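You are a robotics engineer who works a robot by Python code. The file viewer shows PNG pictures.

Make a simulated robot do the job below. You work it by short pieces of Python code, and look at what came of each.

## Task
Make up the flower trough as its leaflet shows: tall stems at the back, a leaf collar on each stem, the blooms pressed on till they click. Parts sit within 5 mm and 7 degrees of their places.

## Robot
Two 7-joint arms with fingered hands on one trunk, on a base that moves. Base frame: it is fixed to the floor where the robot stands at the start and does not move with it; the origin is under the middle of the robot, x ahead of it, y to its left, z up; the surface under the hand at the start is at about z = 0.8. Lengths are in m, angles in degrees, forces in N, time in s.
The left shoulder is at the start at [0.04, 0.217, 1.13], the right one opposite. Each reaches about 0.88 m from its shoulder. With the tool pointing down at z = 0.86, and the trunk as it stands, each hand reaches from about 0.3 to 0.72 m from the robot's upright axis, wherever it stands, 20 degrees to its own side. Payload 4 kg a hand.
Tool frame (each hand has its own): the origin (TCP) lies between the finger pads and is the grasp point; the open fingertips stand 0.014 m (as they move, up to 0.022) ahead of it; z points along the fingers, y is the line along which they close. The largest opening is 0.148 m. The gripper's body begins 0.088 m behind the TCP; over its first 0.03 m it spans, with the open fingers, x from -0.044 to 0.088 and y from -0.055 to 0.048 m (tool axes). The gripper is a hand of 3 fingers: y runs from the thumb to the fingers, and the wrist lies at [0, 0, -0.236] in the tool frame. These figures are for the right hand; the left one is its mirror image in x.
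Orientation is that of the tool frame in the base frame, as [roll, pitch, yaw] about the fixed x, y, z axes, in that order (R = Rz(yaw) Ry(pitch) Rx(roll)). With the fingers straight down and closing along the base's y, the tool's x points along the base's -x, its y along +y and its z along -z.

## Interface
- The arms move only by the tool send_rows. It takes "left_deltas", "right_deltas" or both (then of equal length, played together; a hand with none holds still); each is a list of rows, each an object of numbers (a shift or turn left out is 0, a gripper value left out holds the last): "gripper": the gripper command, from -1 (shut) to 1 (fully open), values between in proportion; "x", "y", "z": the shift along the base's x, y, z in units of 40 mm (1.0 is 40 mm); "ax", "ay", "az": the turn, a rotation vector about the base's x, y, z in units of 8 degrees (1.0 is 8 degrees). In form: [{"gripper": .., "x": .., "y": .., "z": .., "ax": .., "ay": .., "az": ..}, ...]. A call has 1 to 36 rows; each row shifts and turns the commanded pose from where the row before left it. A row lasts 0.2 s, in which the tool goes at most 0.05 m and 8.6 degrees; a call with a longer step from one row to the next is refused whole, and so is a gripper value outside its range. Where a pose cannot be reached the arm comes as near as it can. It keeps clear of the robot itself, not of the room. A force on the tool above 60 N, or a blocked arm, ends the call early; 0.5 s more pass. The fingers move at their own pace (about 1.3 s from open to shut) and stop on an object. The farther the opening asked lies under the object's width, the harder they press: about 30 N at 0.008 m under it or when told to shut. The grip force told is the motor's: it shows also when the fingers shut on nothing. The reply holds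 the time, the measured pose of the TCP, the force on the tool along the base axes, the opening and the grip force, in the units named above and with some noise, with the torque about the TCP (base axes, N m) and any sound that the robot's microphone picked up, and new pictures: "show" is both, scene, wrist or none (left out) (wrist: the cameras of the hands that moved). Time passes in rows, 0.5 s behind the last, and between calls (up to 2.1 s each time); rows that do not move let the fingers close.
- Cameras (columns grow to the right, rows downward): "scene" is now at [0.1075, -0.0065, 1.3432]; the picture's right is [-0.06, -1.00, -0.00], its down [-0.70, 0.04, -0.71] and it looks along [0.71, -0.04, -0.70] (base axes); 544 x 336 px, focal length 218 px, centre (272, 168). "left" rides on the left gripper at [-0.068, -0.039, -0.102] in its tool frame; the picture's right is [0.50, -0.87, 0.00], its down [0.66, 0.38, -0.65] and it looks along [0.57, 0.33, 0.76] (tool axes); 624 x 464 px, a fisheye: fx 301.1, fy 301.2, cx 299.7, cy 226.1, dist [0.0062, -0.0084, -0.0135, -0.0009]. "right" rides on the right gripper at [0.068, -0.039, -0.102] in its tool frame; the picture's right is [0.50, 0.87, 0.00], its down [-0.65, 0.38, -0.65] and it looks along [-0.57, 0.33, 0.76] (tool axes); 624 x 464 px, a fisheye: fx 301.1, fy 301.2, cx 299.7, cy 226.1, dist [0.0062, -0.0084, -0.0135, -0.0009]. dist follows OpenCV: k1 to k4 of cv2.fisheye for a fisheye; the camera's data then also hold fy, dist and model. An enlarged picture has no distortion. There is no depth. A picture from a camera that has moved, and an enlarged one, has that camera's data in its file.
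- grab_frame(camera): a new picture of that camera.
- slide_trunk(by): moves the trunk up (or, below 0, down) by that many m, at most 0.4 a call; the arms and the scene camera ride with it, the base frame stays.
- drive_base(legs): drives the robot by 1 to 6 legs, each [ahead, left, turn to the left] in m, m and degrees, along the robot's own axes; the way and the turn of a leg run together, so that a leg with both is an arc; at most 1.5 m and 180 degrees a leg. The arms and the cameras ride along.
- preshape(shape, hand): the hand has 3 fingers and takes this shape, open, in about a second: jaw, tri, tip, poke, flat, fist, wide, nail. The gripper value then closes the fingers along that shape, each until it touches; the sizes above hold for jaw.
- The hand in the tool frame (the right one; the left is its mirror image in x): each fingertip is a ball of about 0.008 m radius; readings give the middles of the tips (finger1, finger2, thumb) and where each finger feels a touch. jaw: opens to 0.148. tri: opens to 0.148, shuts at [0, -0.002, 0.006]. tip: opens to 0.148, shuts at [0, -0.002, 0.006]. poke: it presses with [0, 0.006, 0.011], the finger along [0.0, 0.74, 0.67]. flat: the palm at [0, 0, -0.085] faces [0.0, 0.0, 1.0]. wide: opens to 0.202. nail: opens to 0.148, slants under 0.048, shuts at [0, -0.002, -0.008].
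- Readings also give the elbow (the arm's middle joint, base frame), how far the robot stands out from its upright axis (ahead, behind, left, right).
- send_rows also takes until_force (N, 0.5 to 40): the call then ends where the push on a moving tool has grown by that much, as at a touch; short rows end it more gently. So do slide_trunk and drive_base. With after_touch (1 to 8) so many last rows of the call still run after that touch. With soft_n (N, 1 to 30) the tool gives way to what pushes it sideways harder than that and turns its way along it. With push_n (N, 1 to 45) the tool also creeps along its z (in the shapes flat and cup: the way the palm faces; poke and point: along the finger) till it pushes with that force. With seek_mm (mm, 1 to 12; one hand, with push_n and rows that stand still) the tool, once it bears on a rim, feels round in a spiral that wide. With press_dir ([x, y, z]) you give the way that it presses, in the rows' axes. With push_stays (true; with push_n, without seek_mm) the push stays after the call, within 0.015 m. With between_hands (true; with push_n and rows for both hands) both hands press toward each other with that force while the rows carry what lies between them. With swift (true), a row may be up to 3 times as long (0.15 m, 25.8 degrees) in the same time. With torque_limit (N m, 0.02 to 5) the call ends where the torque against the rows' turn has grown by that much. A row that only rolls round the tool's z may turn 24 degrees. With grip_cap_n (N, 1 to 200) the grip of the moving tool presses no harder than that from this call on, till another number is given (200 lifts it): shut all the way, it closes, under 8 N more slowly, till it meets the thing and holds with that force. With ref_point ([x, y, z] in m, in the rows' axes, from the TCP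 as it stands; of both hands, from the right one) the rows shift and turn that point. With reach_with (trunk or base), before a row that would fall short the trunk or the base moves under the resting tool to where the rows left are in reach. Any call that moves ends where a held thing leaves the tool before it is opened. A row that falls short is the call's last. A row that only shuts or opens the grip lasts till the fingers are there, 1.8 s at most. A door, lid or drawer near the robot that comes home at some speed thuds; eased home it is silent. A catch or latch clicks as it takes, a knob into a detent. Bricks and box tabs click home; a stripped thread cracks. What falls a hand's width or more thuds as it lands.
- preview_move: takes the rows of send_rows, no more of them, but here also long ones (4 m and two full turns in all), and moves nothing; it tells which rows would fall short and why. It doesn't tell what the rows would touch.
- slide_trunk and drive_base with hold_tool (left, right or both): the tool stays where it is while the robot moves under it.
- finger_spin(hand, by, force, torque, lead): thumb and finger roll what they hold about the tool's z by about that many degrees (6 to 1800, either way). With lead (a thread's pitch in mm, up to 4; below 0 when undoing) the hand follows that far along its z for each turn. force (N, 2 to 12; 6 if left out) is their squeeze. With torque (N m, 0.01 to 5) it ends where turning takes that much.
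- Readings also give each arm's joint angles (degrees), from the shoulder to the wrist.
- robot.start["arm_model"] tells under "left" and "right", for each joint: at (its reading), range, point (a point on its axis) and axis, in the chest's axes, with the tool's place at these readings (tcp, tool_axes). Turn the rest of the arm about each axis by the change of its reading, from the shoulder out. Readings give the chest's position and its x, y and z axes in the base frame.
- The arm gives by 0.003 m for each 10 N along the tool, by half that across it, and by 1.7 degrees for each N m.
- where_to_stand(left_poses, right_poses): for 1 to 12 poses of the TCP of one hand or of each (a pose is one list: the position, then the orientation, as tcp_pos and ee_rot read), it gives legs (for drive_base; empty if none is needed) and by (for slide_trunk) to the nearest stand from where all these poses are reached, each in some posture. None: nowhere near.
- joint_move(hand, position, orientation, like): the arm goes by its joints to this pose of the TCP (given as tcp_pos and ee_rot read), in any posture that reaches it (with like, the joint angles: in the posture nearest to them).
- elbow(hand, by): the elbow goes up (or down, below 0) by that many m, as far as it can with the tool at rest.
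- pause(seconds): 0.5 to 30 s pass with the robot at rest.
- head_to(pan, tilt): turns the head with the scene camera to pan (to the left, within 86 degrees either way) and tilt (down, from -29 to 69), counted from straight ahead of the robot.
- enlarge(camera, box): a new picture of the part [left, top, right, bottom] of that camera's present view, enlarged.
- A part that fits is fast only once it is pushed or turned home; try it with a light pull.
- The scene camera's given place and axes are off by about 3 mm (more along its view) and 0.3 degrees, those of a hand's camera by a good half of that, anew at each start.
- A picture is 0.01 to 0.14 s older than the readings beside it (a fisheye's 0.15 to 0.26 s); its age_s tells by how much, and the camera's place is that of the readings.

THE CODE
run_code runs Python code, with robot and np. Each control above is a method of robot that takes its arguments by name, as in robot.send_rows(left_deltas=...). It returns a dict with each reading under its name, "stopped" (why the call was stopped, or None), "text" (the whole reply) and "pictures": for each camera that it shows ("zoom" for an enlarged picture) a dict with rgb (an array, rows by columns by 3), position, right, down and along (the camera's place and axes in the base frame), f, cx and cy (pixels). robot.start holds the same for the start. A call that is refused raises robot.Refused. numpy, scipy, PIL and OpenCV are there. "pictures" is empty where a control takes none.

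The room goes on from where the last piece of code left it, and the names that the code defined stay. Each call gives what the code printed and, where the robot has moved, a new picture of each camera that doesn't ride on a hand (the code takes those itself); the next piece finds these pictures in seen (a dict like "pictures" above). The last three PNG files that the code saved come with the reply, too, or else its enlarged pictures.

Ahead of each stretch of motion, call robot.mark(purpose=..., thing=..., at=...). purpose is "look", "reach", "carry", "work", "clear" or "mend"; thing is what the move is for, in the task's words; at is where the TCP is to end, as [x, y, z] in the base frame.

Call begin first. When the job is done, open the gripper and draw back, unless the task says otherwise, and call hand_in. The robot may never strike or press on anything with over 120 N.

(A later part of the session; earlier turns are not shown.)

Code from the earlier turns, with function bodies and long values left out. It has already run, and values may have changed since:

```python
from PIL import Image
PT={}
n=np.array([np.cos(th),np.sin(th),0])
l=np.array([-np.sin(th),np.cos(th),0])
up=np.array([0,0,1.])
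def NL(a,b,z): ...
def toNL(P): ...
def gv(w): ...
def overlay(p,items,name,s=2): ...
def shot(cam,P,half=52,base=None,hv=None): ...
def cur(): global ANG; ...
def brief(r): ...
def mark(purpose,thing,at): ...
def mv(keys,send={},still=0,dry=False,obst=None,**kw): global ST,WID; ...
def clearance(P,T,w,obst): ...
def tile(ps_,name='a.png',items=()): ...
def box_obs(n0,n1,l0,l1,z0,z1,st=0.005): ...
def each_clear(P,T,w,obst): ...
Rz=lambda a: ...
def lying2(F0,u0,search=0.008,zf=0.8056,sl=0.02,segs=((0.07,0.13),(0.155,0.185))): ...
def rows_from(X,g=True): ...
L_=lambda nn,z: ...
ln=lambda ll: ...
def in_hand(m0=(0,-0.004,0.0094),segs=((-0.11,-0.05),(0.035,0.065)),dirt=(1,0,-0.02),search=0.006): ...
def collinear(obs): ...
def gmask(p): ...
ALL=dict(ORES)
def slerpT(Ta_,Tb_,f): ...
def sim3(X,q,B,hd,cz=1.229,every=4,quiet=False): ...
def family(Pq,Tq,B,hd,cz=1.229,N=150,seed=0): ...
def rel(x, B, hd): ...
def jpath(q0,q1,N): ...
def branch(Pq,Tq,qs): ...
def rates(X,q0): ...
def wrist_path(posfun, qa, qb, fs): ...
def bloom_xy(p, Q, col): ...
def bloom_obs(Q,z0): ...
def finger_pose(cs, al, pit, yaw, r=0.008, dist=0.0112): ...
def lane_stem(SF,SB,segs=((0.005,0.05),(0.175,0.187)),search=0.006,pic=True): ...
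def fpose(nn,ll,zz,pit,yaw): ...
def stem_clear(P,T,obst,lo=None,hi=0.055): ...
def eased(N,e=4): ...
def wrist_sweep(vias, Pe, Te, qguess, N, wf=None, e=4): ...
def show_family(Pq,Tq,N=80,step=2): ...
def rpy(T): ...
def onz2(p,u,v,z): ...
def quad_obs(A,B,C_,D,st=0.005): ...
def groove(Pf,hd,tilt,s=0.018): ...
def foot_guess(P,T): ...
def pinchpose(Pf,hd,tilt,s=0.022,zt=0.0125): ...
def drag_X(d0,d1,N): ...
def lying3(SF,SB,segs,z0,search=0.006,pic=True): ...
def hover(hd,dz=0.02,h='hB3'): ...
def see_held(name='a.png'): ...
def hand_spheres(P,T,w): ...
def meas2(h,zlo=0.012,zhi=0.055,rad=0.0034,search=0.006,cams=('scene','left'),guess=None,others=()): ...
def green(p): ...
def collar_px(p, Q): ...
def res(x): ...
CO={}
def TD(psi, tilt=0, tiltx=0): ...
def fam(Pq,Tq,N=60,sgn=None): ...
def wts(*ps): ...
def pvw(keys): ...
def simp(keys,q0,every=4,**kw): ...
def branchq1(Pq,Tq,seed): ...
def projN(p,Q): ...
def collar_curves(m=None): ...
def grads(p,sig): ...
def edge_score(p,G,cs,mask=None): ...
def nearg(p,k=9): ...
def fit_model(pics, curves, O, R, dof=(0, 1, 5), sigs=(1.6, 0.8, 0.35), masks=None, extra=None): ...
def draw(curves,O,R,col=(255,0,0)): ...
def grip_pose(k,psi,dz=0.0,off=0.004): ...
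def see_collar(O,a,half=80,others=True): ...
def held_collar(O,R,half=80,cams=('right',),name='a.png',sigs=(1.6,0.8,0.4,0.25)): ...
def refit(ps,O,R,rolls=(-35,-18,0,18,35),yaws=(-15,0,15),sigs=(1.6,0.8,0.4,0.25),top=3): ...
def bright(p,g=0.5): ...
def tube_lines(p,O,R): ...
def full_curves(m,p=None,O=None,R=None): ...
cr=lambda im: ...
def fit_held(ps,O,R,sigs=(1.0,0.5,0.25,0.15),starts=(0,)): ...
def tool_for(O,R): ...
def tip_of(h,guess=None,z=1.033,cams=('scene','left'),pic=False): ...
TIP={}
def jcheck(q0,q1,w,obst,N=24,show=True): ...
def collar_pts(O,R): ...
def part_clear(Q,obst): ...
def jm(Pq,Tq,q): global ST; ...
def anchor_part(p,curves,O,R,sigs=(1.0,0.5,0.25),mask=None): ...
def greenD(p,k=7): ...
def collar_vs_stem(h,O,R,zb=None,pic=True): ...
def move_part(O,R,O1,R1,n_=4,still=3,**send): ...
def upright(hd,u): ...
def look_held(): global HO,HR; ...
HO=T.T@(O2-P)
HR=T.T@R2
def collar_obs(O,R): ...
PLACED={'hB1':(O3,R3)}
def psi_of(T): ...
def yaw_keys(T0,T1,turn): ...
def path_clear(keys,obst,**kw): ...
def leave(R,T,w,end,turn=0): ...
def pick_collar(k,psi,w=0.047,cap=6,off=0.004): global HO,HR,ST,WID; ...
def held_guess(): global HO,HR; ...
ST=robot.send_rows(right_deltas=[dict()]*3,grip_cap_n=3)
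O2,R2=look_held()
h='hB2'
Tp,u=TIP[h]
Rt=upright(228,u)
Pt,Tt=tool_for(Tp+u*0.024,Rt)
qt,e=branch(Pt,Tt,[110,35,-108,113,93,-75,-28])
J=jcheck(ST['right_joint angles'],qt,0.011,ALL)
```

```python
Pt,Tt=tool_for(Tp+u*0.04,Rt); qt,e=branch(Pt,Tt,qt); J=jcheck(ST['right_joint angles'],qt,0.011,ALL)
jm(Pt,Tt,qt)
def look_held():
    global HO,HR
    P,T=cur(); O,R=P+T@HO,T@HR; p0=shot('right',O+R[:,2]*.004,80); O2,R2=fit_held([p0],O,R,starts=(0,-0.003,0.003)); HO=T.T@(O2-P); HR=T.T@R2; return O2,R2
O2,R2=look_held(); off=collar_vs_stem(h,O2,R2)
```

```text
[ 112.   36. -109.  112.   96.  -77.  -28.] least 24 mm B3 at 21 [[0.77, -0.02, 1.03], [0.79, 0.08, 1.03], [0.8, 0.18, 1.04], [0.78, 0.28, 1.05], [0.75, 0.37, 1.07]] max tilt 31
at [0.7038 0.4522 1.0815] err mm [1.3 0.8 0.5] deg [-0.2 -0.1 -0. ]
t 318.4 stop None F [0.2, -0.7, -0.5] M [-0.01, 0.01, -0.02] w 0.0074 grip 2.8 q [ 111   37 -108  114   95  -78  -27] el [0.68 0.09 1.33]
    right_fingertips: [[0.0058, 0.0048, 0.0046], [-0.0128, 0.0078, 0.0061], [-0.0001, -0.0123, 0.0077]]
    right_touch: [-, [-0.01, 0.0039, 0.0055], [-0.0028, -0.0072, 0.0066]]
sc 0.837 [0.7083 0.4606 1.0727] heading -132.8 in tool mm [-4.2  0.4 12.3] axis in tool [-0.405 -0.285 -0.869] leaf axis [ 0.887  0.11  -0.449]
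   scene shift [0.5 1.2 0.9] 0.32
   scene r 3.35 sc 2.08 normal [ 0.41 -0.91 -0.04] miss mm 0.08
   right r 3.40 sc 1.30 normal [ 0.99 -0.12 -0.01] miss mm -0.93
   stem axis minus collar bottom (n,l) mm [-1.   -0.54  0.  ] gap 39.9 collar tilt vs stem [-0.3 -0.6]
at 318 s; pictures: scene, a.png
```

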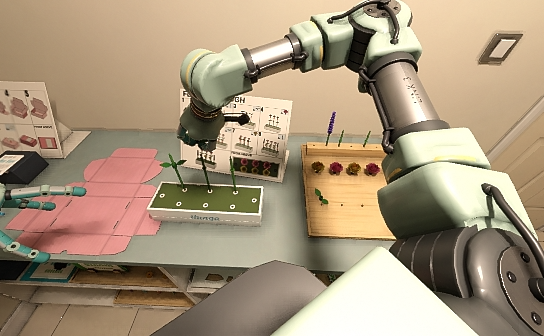

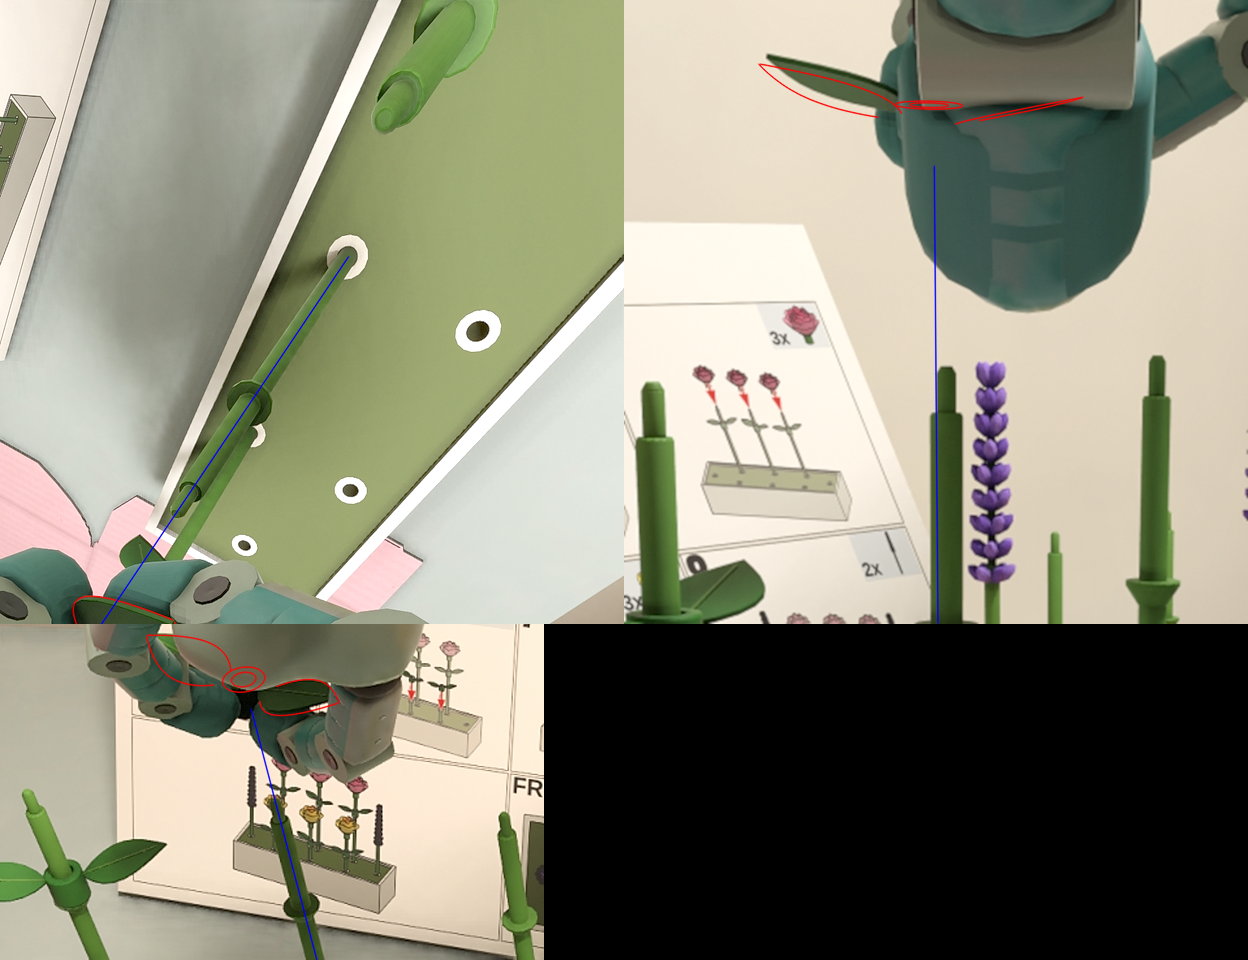

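```python
move_part(O2,R2,O2+off-u*0.036,upright(228,u))
O2,R2=look_held(); off=collar_vs_stem(h,O2,R2)
```

```text
at [0.7001 0.4512 1.0472] err mm [-2.9 -0.8  1.6] deg [0.19 0.02 0.26]
t 319.9 stop None F [0.3, 1.3, -0.4] M [0.05, -0.01, -0.02] w 0.0074 grip 2.9 q [ 107   36 -109  114   90  -76  -26] el [0.68 0.09 1.31]
    right_mean force: [0.18, 0.17, -0.13]
    right_fingertips: [[0.0058, 0.0048, 0.0046], [-0.0128, 0.0078, 0.0061], [-0.0001, -0.0123, 0.0077]]
    right_touch: [-, [-0.0104, 0.0044, 0.0058], [-0.0036, -0.0068, 0.0062]]
sc 0.829 [0.7045 0.4598 1.0382] heading -131.8 in tool mm [-4.2  0.4 12.5] axis in tool [-0.405 -0.287 -0.868] leaf axis [ 0.886  0.11  -0.45 ]
   scene shift [ 0.2 -2.2 -0. ] 0.16
   scene r 3.35 sc 1.87 normal [ 0.41 -0.91 -0.04] miss mm 3.07
   right r 3.45 sc 1.51 normal [ 0.99 -0.11 -0.02] miss mm 0.63
   stem axis minus collar bottom (n,l) mm [ 0.27 -3.25  0.  ] gap 5.4 collar tilt vs stem [ 0.1 -0.2]
at 320 s; pictures: scene, a.png
```

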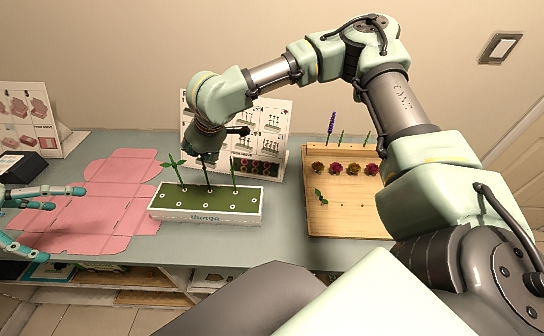

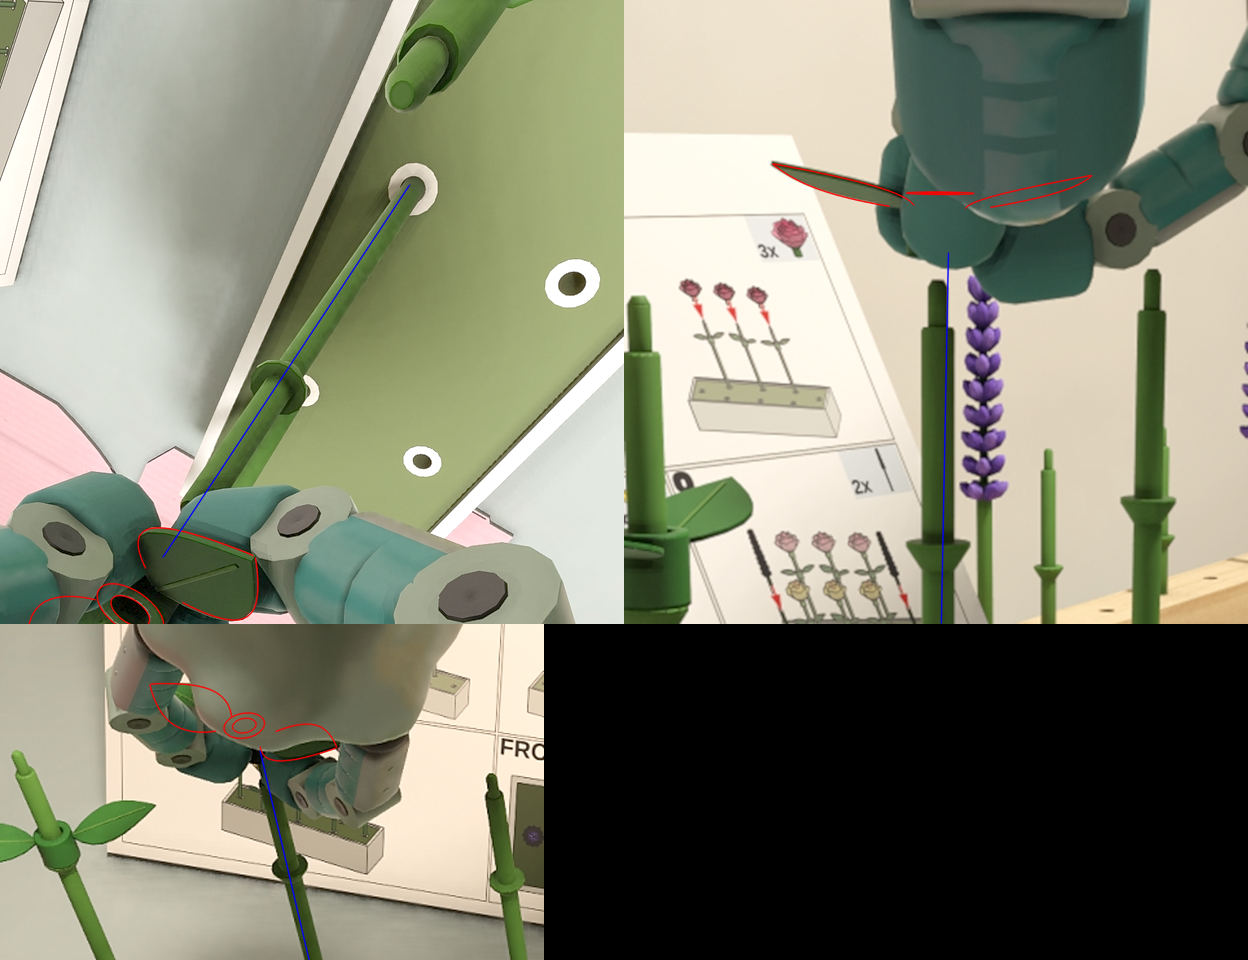

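```python
p=shot('scene',O2-up*0.008,18); pl=shot('left',O2-up*0.012,26); P,T=cur()
ft=[P+T@np.array(f) for f in ST['right_fingertips']]
def ball(p,c,r=0.008):
    v=c-p['position']; v/=np.linalg.norm(v); e1=np.cross(v,up); e1/=np.linalg.norm(e1); e2=np.cross(v,e1); return [c+r*(np.cos(a)*e1+np.sin(a)*e2) for a in np.linspace(0,2*np.pi,40)]
its=draw(collar_curves(),O2,R2)+[([Tp-u*0.1,Tp],(0,0,255)),([O2],(255,255,0))]
i1=overlay(bright(p,0.5),its,None,2); i2=overlay(bright(p,0.5),[],None,2)
Image.fromarray(np.vstack([i1,i2])).save('a.png'); print(toNL(Tp),toNL(O2))
```

```text
[0.7064 0.4599 1.0328] [0.7045 0.4598 1.0382]
at 320 s; pictures: a.png
```

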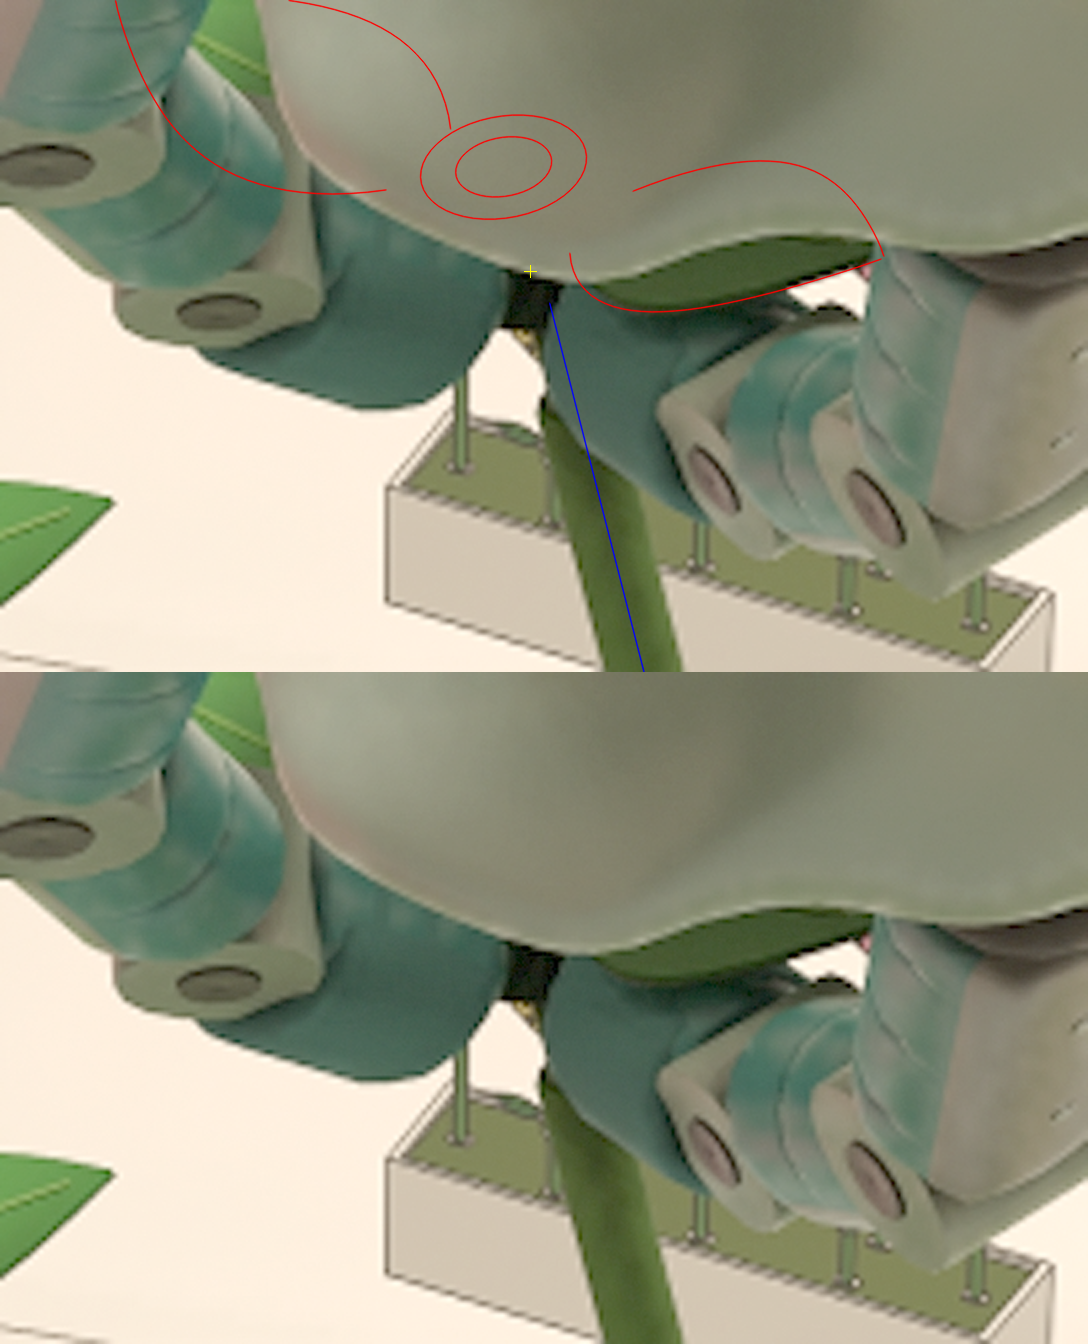

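```python
def slide(off,u,depth,force=2.0,slow=0.02):
    global ST
    rows=[dict(x=float(off[0]/.04),y=float(off[1]/.04),z=-0.001/.04)]; z=0.001
    while z<depth-1e-6:
        s=min(0.003 if z<slow else 0.005 if z<depth-0.008 else 0.002,depth-z); d=-u*s/.04; rows.append(dict(x=float(d[0]),y=float(d[1]),z=float(d[2]))); z+=s
    P0,_=cur(); ST=robot.send_rows(right_deltas=rows,until_force=force); P1,_=cur(); print('moved mm',(toNL(P1-P0)*1e3).round(2),'z',round(P1[2],4)); brief(ST)
slide(n*0.0006-l*0.0004,u,0.063,force=1.8)
O2,R2=look_held()
tile([bright(shot('right',O2,90),0.6),shot('left',O2,44)],items=draw(collar_curves(),O2,R2))
```

```text
moved mm [  2.19   2.11 -58.23] z 0.9889
t 323.9 stop stopped in row 18 (right hand): the force on the tool changed by as much as was asked; the commanded pose now lies on the row's line, as far along as the tool got F [0.3, -0.4, 1.8] M [0.03, 0.0, -0.04] w 0.0069 grip 3.0 q [ 100   36 -110  114   81  -74  -24] el [0.69 0.1  1.27]
    right_fingertips: [[0.0058, 0.0048, 0.0046], [-0.0132, 0.0077, 0.0075], [-0.0001, -0.0123, 0.0077]]
    right_touch: [-, [-0.0105, 0.0025, 0.007], [-0.0032, -0.0071, 0.0062]]
    stopped in row 18 (right hand): the force on the tool changed by as much as was asked; the commanded pose now lies on the row's line, as far along as the tool got
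sc 0.675 [0.7071 0.4623 0.9799] heading -133.6 in tool mm [-4.6  0.1 12.8] axis in tool [-0.405 -0.282 -0.87 ] leaf axis [ 0.88   0.138 -0.455]
at 324 s; pictures: scene, a.png
```

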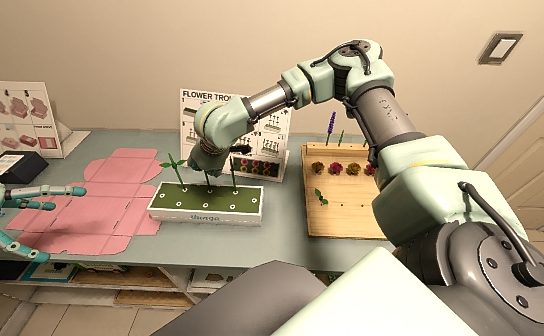

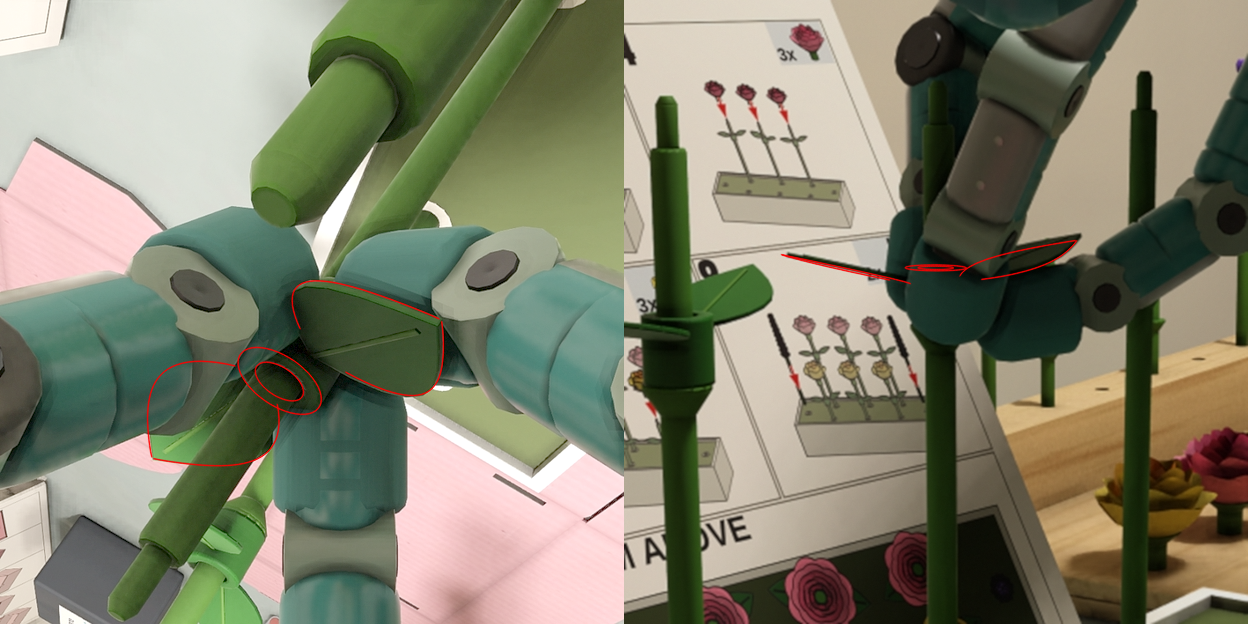

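```python
P,T=cur(); mark('clear','leaf collar',P+up*0.09)
ST=robot.send_rows(right_deltas=[dict(gripper=gv(0.03)),dict(gripper=gv(0.066)),dict()]); WID=0.066; brief(ST)
p0=shot('right',O2,100); O3,R3=fit_held([p0],O2,R2,starts=(0,-0.003,0.003))
tile([bright(p0,0.6),shot('left',O2,44)],items=draw(collar_curves(),O3,R3))
ALL['cB2']=collar_obs(O3,R3); PLACED['hB2']=(O3,R3)
PEG=[NL(.7045,-.0535-0.0698*i,.81) for i in (-2,-1,0,1,2,3)]
ALL['pegs']=(np.vstack([[p+up*z for z in (0.002,0.006,0.009)] for p in PEG]),0.003)
keys=leave(R3,T,0.066,NL(.68,.30,1.11),-25); X=path_clear(keys,ALL,blend=0.015)
for k,psi in (('c3',-116),('c6',24),('c6',-156),('c4',-35),('c4',145),('c1',-82)):
    Pg,Tg=grip_pose(k,psi); ob={'pegs':ALL['pegs'],'front':box_obs(.585,.593,-.32,.14,.81,.82,0.002),'lrim':box_obs(.59,1.0,.132,.14,.81,.82,0.002),'rrim':box_obs(.59,1.0,-.32,-.312,.81,.82,0.002)}
    ob.update({j:collar_obs(CO[j][0],Rz(CO[j][1])) for j in ('c1','c3','c4','c6') if j!=k})
    print(k,psi,{a:b for a,b in each_clear(Pg,Tg,0.047,ob).items() if b<20})
```

```text
t 325.9 stop None F [-0.2, -0.2, 0.6] M [-0.04, -0.01, 0.02] w 0.0658 grip 0.0 q [ 100   36 -110  114   81  -74  -24] el [0.69 0.1  1.27]
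    right_mean force: [-0.09, 0.0, 0.31]
    right_fingertips: [[0.0352, 0.0198, 0.0055], [-0.0348, 0.0201, 0.0062], [0.0, -0.0411, 0.0064]]
sc 1.049 [0.7078 0.4629 0.9793] heading -132.3 in tool mm [-5.1 -0.4 13.5] axis in tool [-0.385 -0.316 -0.867] leaf axis [ 0.89   0.121 -0.44 ]
10 rows {'B2': (17.6, 2), 'B3': (29.2, 0), 'cB1': (22.0, 0), 'cB2': (7.9, 2)}
c3 -116 {'pegs': 1.4, 'c4': 14.8}
c6 24 {'pegs': -4.0}
c6 -156 {'pegs': 18.7, 'rrim': 11.2}
c4 -35 {'front': -8.1, 'c3': 8.4}
c4 145 {'front': -8.1, 'c3': -1.3}
c1 -82 {'pegs': 16.2, 'lrim': 7.2}
at 326 s; pictures: scene, a.png
```

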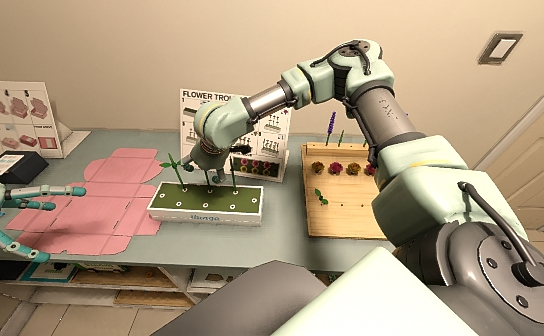

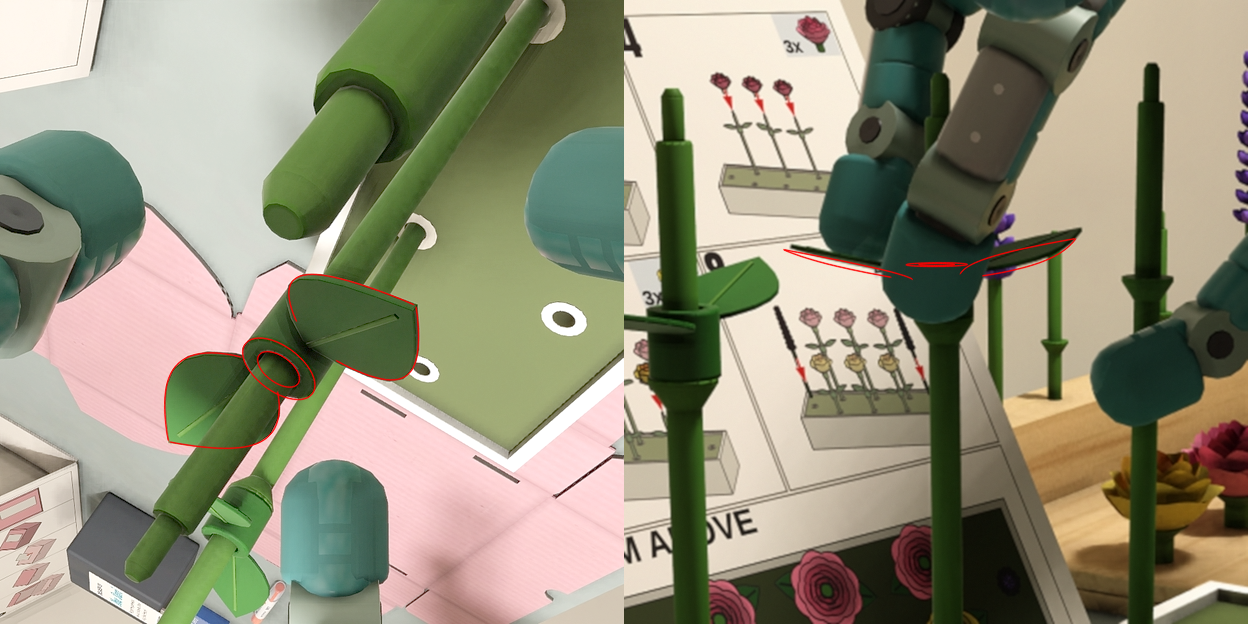

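```python
Q,rt,e=rates(X,ST['right_joint angles']); Pg,Tg=grip_pose('c1',-82,0.06); qg,e=branch(Pg,Tg,[95,75,-112,105,105,-70,140]); J=jcheck(Q[-1],qg,0.05,ALL)
print([each_clear(a,b,0.05,{k:ALL[k] for k in ('leaflet','B3','b1','trough')}) for a,b in J[4::4]])
keys2=leave(R3,T,0.066,NL(.66,.22,1.10),-45); X2=path_clear(keys2,ALL,blend=0.015); Q2,rt,e=rates(X2,ST['right_joint angles']); print(Q2[-1].round(),e); J=jcheck(Q2[-1],qg,0.05,ALL)
```

```text
[  95.   78. -117.  111.  106.  -82.  155.] least 53 mm tray at 24 [[0.7, 0.28, 1.07], [0.71, 0.26, 1.04], [0.72, 0.22, 1.0], [0.73, 0.18, 0.96], [0.73, 0.14, 0.92]] max tilt 31
[{'leaflet': 203.4, 'B3': 74.4, 'b1': 285.7, 'trough': 176.7}, {'leaflet': 164.1, 'B3': 78.4, 'b1': 243.7, 'trough': 147.1}, {'leaflet': 126.2, 'B3': 86.5, 'b1': 195.0, 'trough': 119.0}, {'leaflet': 117.1, 'B3': 121.5, 'b1': 139.5, 'trough': 107.2}, {'leaflet': 97.7, 'B3': 139.0, 'b1': 108.1, 'trough': 134.3}, {'leaflet': 114.6, 'B3': 211.7, 'b1': 64.8, 'trough': 156.9}]
12 rows {'B2': (17.5, 2), 'B3': (29.2, 0), 'cB1': (22.0, 0), 'cB2': (8.0, 2)}
[ 135.   51. -126.  141.  114. -101.   28.] 0.012238027059516113
[  95.   78. -117.  111.  106.  -82.  155.] least 53 mm tray at 24 [[0.68, 0.22, 1.07], [0.69, 0.21, 1.03], [0.7, 0.2, 1.0], [0.72, 0.17, 0.96], [0.73, 0.13, 0.92]] max tilt 28
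at 326 s; pictures: none, as the robot has not moved
```

```python
mark('clear','leaf collar',keys[-1][0]); mv(keys,blend=0.015)
Pg,Tg=grip_pose('c1',-82,0.04); qg,e=branch(Pg,Tg,qg); J=jcheck(ST['right_joint angles'],qg,0.05,ALL)
assert min(clearance(a,b,0.05,ALL)[0] for a,b in J)>0.02
mark('reach','leaf collar',Pg-up*0.04); jm(Pg,Tg,qg)
CO['c1']=see_collar(*CO['c1'])
```

```text
rows 10 at [0.6781 0.2995 1.1111] err mm [-1.9 -0.5  1.1]
t 328.6 stop None F [1.3, 0.6, 0.4] M [0.01, 0.01, 0.02] w 0.0498 grip 0.0 q [ 128   49 -118  136  105  -93    7] el [ 0.65 -0.01  1.38]
    right_fingertips: [[0.0279, 0.0169, 0.0067], [-0.0278, 0.0171, 0.0055], [0.0004, -0.0322, 0.0058]]
[  93.   77. -118.  110.  103.  -78.  153.] least 34 mm tray at 24 [[0.69, 0.28, 1.07], [0.71, 0.26, 1.03], [0.72, 0.23, 0.99], [0.73, 0.19, 0.95], [0.73, 0.14, 0.9]] max tilt 31
at [0.7326 0.0832 0.8661] err mm [ 0.6 -0.8  0.6] deg [ 0.  -0.1 -0.2]
t 333.1 stop None F [-0.1, -0.1, 0.8] M [-0.01, -0.01, -0.01] w 0.0495 grip 0.0 q [  92   78 -117  111  103  -78  155] el [ 0.62 -0.15  1.22]
    right_fingertips: [[0.0289, 0.0171, 0.0069], [-0.0292, 0.0166, 0.0059], [0.0004, -0.0322, 0.0058]]
collar [0.7313 0.0892 0.81  ] 7.8 sc 1.34 in tool mm [ 1.7 -5.9 56.1] yaw in tool 0.1
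at 333 s; pictures: scene, a.png
```

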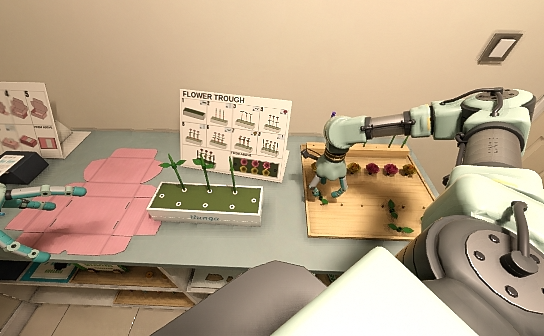

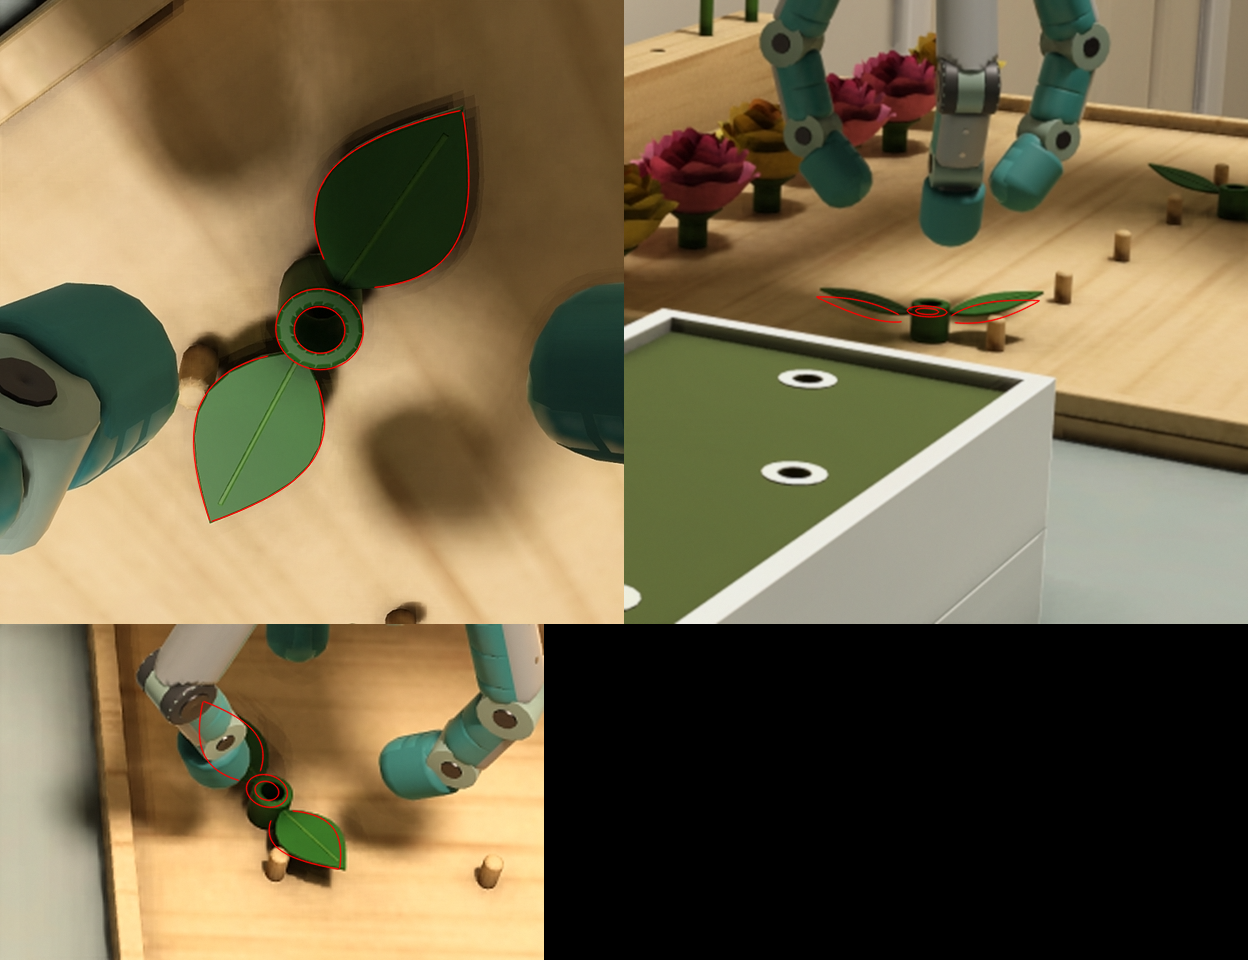

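```python
def down_to(k,psi,w=0.047,off=0.004,z=0.8256):
    Pg,Tg=grip_pose(k,psi,0.0,off); Pg[2]=z
    mv([(Pg+up*0.016,Tg,w),(Pg+up*0.003,Tg,w)],vmax=0.015,blend=0.01,ease=2,still=2)
    CO[k]=see_collar(*CO[k],others=False)
def close_on(k,psi,off=0.004,z=0.8254,cap=5):
    global ST,WID
    Pg,Tg=grip_pose(k,psi,0.0,off); Pg[2]=z; P,T=cur(); d=Pg-P; print('step',(d*1e3).round(1))
    ST=robot.send_rows(right_deltas=[dict(x=float(d[0]/.04),y=float(d[1]/.04),z=float(d[2]/.08)),dict(z=float(d[2]/.08))],until_force=3.0); P,T=cur(); print(ST['stopped'],ST['right_ft_force'],toNL(P),'collar in tool',(T.T@(CO[k][0]-P)*1e3).round(1))
    ST=robot.send_rows(right_deltas=[dict(gripper=-1.0),dict()],grip_cap_n=cap); WID=0.; brief(ST); print(toNL(cur()[0]))
down_to('c1',-82)
close_on('c1',-82)
O2,R2=held_guess()
```

```text
rows 6 at [0.7337 0.0859 0.8282] err mm [ 0.5  0.2 -0.4]
t 334.3 stop None F [0.1, -0.2, -0.7] M [0.03, -0.02, -0.03] w 0.047 grip 0.0 q [  86   75 -118  108   98  -71  153] el [ 0.63 -0.13  1.21]
    right_mean force: [-0.19, -0.1, -0.62]
    right_fingertips: [[0.0261, 0.0165, 0.0064], [-0.0274, 0.0149, 0.0058], [-0.0003, -0.0318, 0.0066]]
collar [0.7323 0.0889 0.81  ] 8.1 sc 1.09 in tool mm [ 0.1 -3.3 18.2] yaw in tool -0.2
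step [ 0.3 -0.7 -2.8]
None [0.2, -0.7, 0.0] [0.7337 0.0854 0.8265] collar in tool [ 0.5 -3.7 16.5]
t 336.9 stop None F [0.1, 0.9, 0.3] M [0.01, 0.02, 0.01] w 0.0191 grip 5.0 q [  86   75 -118  107   98  -71  153] el [ 0.63 -0.14  1.21]
    right_mean force: [0.03, -0.02, -0.06]
    right_fingertips: [[0.0176, 0.0106, 0.0059], [-0.0079, 0.0049, 0.007], [0.0003, -0.021, 0.0064]]
    right_touch: [-, [-0.0069, -0.0009, 0.0057], [-0.0012, -0.014, 0.0057]]
[0.7336 0.0857 0.8267]
sc 0.706 [0.7257 0.0894 0.8098] heading 12.5 in tool mm [-5.1 -7.1 16.9] axis in tool [ 0.033  0.048 -0.998] leaf axis [ 0.997 -0.078  0.029]
at 337 s; pictures: scene, a.png
```

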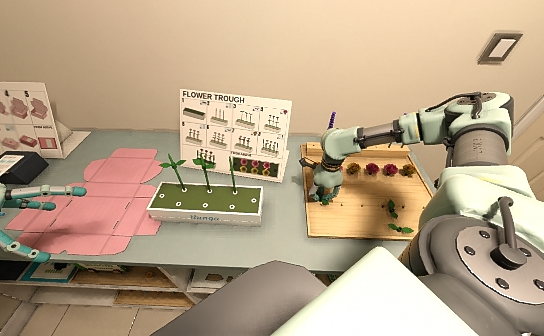

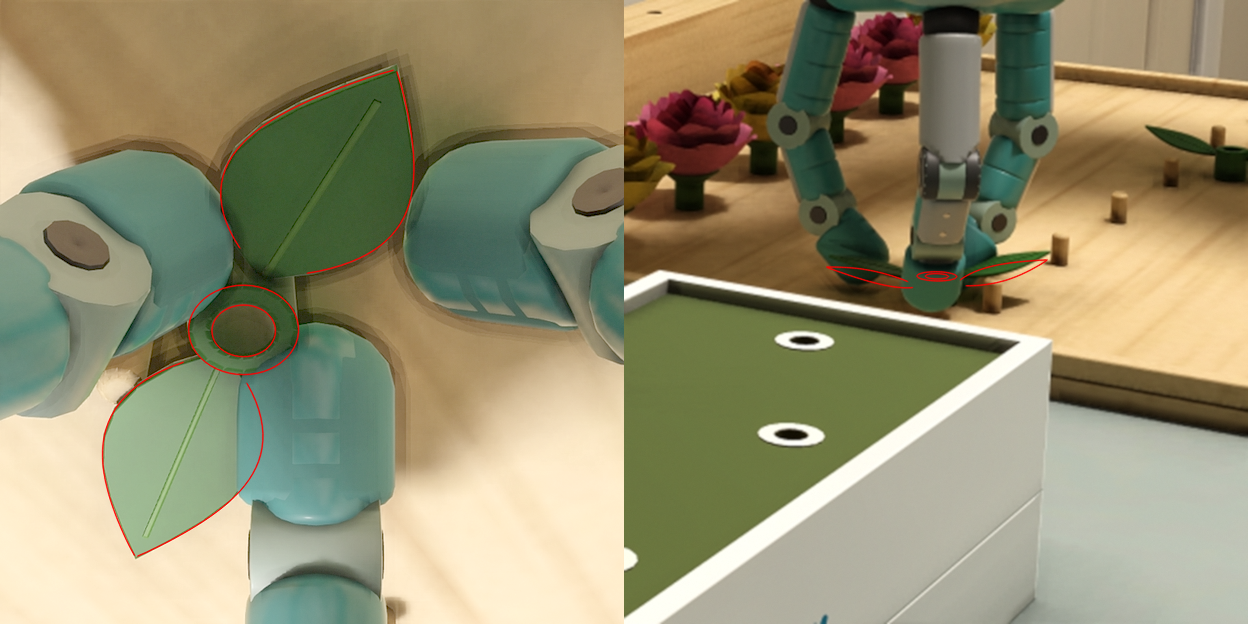

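```python
P,T=cur(); mark('carry','leaf collar',np.r_[PT['hB3'][:2],0.993])
mv([(P+up*0.035,T)],still=1,vmax=0.015)
O2,R2=look_held(); p0=shot('right',O2,80)
tile([bright(p0),shot('left',O2,12)],items=draw(collar_curves(),O2,R2))
```

```text
rows 6 at [0.734  0.0855 0.8627] err mm [ 0.3 -0.2  1. ]
t 338.4 stop None F [-0.7, -0.4, -0.4] M [-0.05, -0.03, 0.01] w 0.0191 grip 4.6 q [  90   77 -116  110  102  -78  154] el [ 0.62 -0.15  1.22]
    right_fingertips: [[0.0106, 0.0064, 0.003], [-0.0061, 0.005, 0.0042], [0.0005, -0.02, 0.0044]]
    right_touch: [[0.0123, -0.0012, 0.0032], [-0.006, -0.001, 0.005], [-0.0012, -0.0131, 0.0049]]
sc 0.759 [0.7286 0.0888 0.8473] heading 16.7 in tool mm [-3.2 -5.5 15.4] axis in tool [-0.078 -0.082 -0.994] leaf axis [ 0.986 -0.151 -0.065]
at 338 s; pictures: scene, a.png
```

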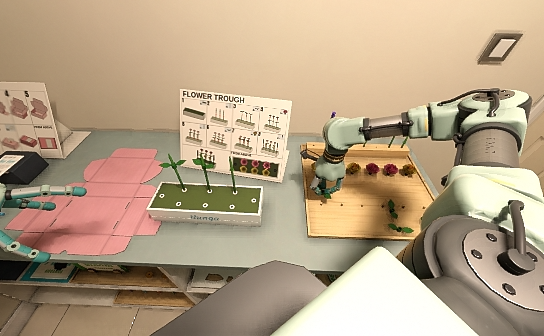

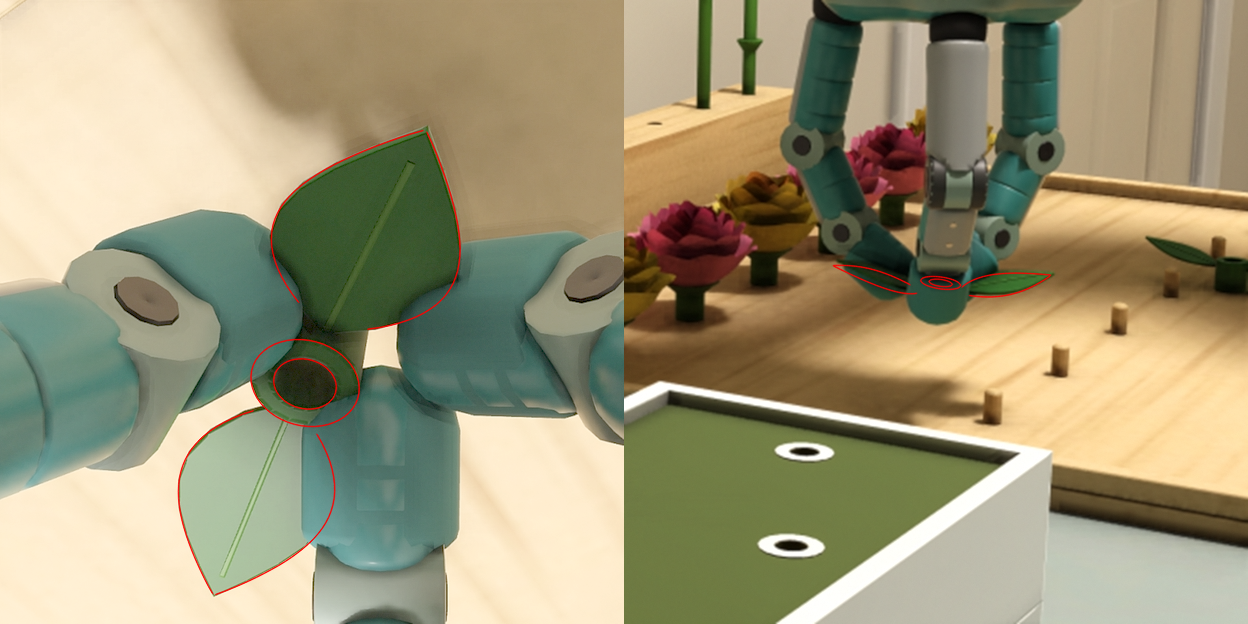

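```python
h='hB3'; TIP[h]=tip_of(h,z=PT[h][2]+0.1645) if False else TIP[h]; Tp,u=TIP[h]; Rt=upright(88,u); Pt,Tt=tool_for(Tp+u*0.025,Rt)
print(toNL(Pt),toNL(Tt[:,2]).round(2),psi_of(Tt))
for s in (0.025,-0.056):
    a,b=tool_for(Tp+u*s,Rt); print(s,{k:v for k,v in each_clear(a,b,0.019,ALL).items() if v<40},{k:v for k,v in each_clear(a,b,0.066,ALL).items() if v<40})
P,T=cur(); m=yaw_keys(T,Tt,psi_of(Tt)-psi_of(T))
keys=[(NL(.73,.10,.98),m(.25)),(NL(.715,.22,1.075),m(.65)),(Pt+up*0.008,Tt),(Pt,Tt)]
X=path_clear(keys,ALL); simp([(P,T,0.)]+[k+(0.,) for k in keys],ST['right_joint angles']); print([part_clear(collar_pts(x[0]+x[1]@HO,x[1]@HR),ALL) for x in X[2::2]])
qt,e=branch(Pt,Tt,[116,32,-122,93,137,-86,94]); print(qt.round())
```

```text
[0.7097 0.3819 1.0719] [-0.07 -0.07 -0.99] -10.587102472035069
0.025 {'B3': 23.5} {'B2': 38.7, 'B3': 37.3}
-0.056 {'B2': 19.4, 'B3': -1.6, 'cB2': 12.3} {'B2': 14.7, 'B3': 21.4, 'cB2': 6.8}
15 rows {'B3': (21.1, 15), 'floor': (37.7, 0), 'pegs': (34.0, 0)}
   0 [0.73 0.09 0.86] [  90   77 -116  109  103  -78  153] el [ 0.62 -0.14  1.22]
   4 [0.73 0.1  0.96] [ 103   79 -112  113  120  -97  146] el [ 0.61 -0.15  1.24]
   8 [0.72 0.19 1.05] [ 111   64 -107  109  138 -110  137] el [ 0.66 -0.07  1.29]
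   12 [0.71 0.32 1.08] [ 108   43 -103   95  144 -112  123] el [0.68 0.05 1.31]
   15 [0.71 0.38 1.07] [ 104   32 -100   84  144 -114  114] el [0.68 0.12 1.3 ]
   rates [4. 5. 2. 5. 6. 7. 4.] err 0.0001
[(63, 'pegs'), (126, 'pegs'), (168, 'leaflet'), (148, 'B3'), (98, 'B3'), (51, 'B3'), (27, 'B3')]
[ 118.   28. -125.   84.  149.  -94.   98.]
at 338 s; pictures: none, as the robot has not moved
```

```python
mv(keys,still=2)
O2,R2=look_held(); off=collar_vs_stem(h,O2,R2)
```

```text
rows 17 at [0.7088 0.3797 1.069 ] err mm [-0.9 -2.3 -2.9]
t 342.7 stop None F [0.4, 0.1, -1.2] M [0.01, 0.03, -0.02] w 0.0184 grip 4.4 q [ 104   33 -100   86  144 -114  116] el [0.68 0.12 1.31]
    right_mean force: [-0.11, 0.23, 0.05]
    right_fingertips: [[0.0111, 0.0052, 0.0031], [-0.0069, 0.005, 0.0047], [0.0005, -0.02, 0.0044]]
    right_touch: [[0.0119, -0.0012, 0.0019], [-0.0069, -0.0013, 0.0045], [-0.0009, -0.0131, 0.005]]
sc 0.923 [0.7025 0.3744 1.0538] heading 88.2 in tool mm [-3.1 -5.8 16. ] axis in tool [-0.116 -0.045 -0.992] leaf axis [ 0.982 -0.158 -0.108]
   scene shift [-0.2 -0.8 -0.2] 0.57
   scene r 3.35 sc 1.93 normal [ 0.27 -0.96 -0.02] miss mm -1.24
   right r 3.35 sc 1.06 normal [-0.89 -0.46 -0.01] miss mm -2.17
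   stem axis minus collar bottom (n,l) mm [1.56 1.71 0.  ] gap 21.5 collar tilt vs stem [ 2.  -2.3]
at 343 s; pictures: scene, a.png
```

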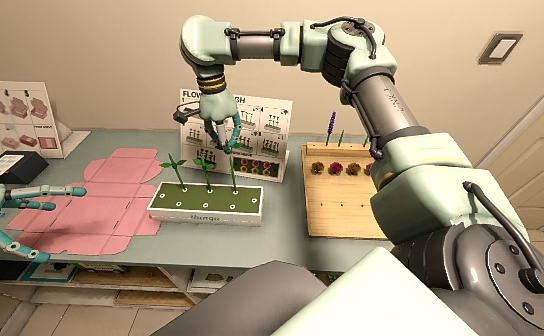

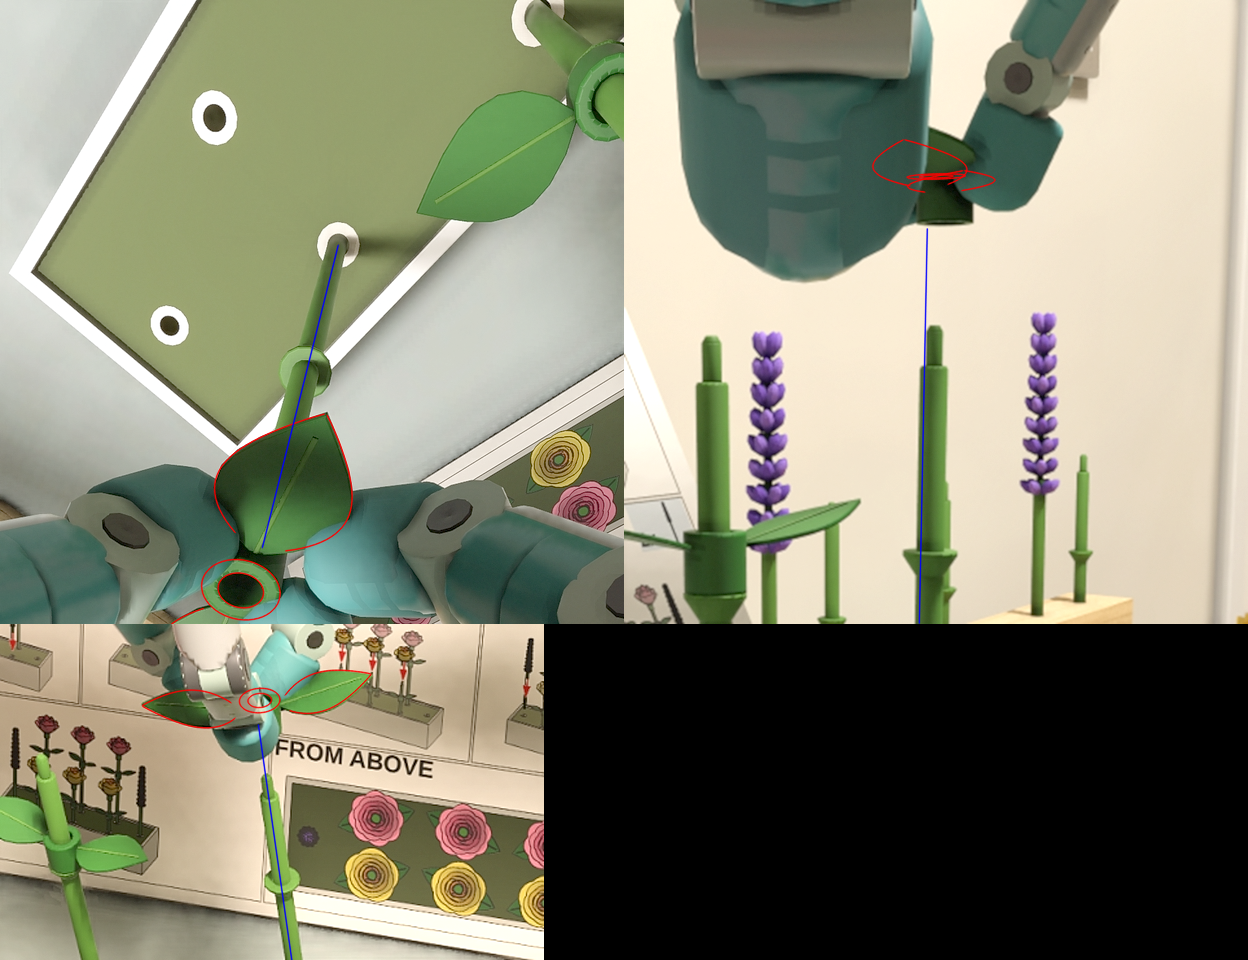

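```python
move_part(O2,R2,O2+off+n*0.0003-u*0.018,upright(88,u))
O2,R2=look_held(); off=collar_vs_stem(h,O2,R2)
```

```text
at [0.7092 0.384  1.0528] err mm [0.  2.  1.6] deg [ 0.34 -0.07  0.25]
t 344.3 stop None F [0.7, -0.8, -0.3] M [0.02, -0.01, 0.01] w 0.0183 grip 4.8 q [ 103   32 -100   88  140 -113  117] el [0.68 0.12 1.3 ]
    right_mean force: [0.07, -0.13, -0.22]
    right_fingertips: [[0.0111, 0.0052, 0.0031], [-0.0062, 0.0041, 0.0039], [0.0005, -0.02, 0.0044]]
    right_touch: [[0.0118, -0.0016, 0.0022], [-0.0072, -0.0009, 0.0048], [-0.001, -0.0133, 0.0046]]
sc 0.937 [0.7033 0.378  1.0371] heading 88.4 in tool mm [-3.4 -6.2 16.3] axis in tool [-0.103 -0.042 -0.994] leaf axis [ 0.982 -0.16  -0.095]
   scene shift [ 0.1 -0.   0.1] 0.58
   scene r 3.35 sc 1.90 normal [ 0.27 -0.96 -0.02] miss mm 0.75
   right r 3.45 sc 1.25 normal [-0.88 -0.47 -0.01] miss mm -0.20
   stem axis minus collar bottom (n,l) mm [ 0.56 -0.63  0.  ] gap 4.8 collar tilt vs stem [0.2 0.3]
at 344 s; pictures: scene, a.png
```

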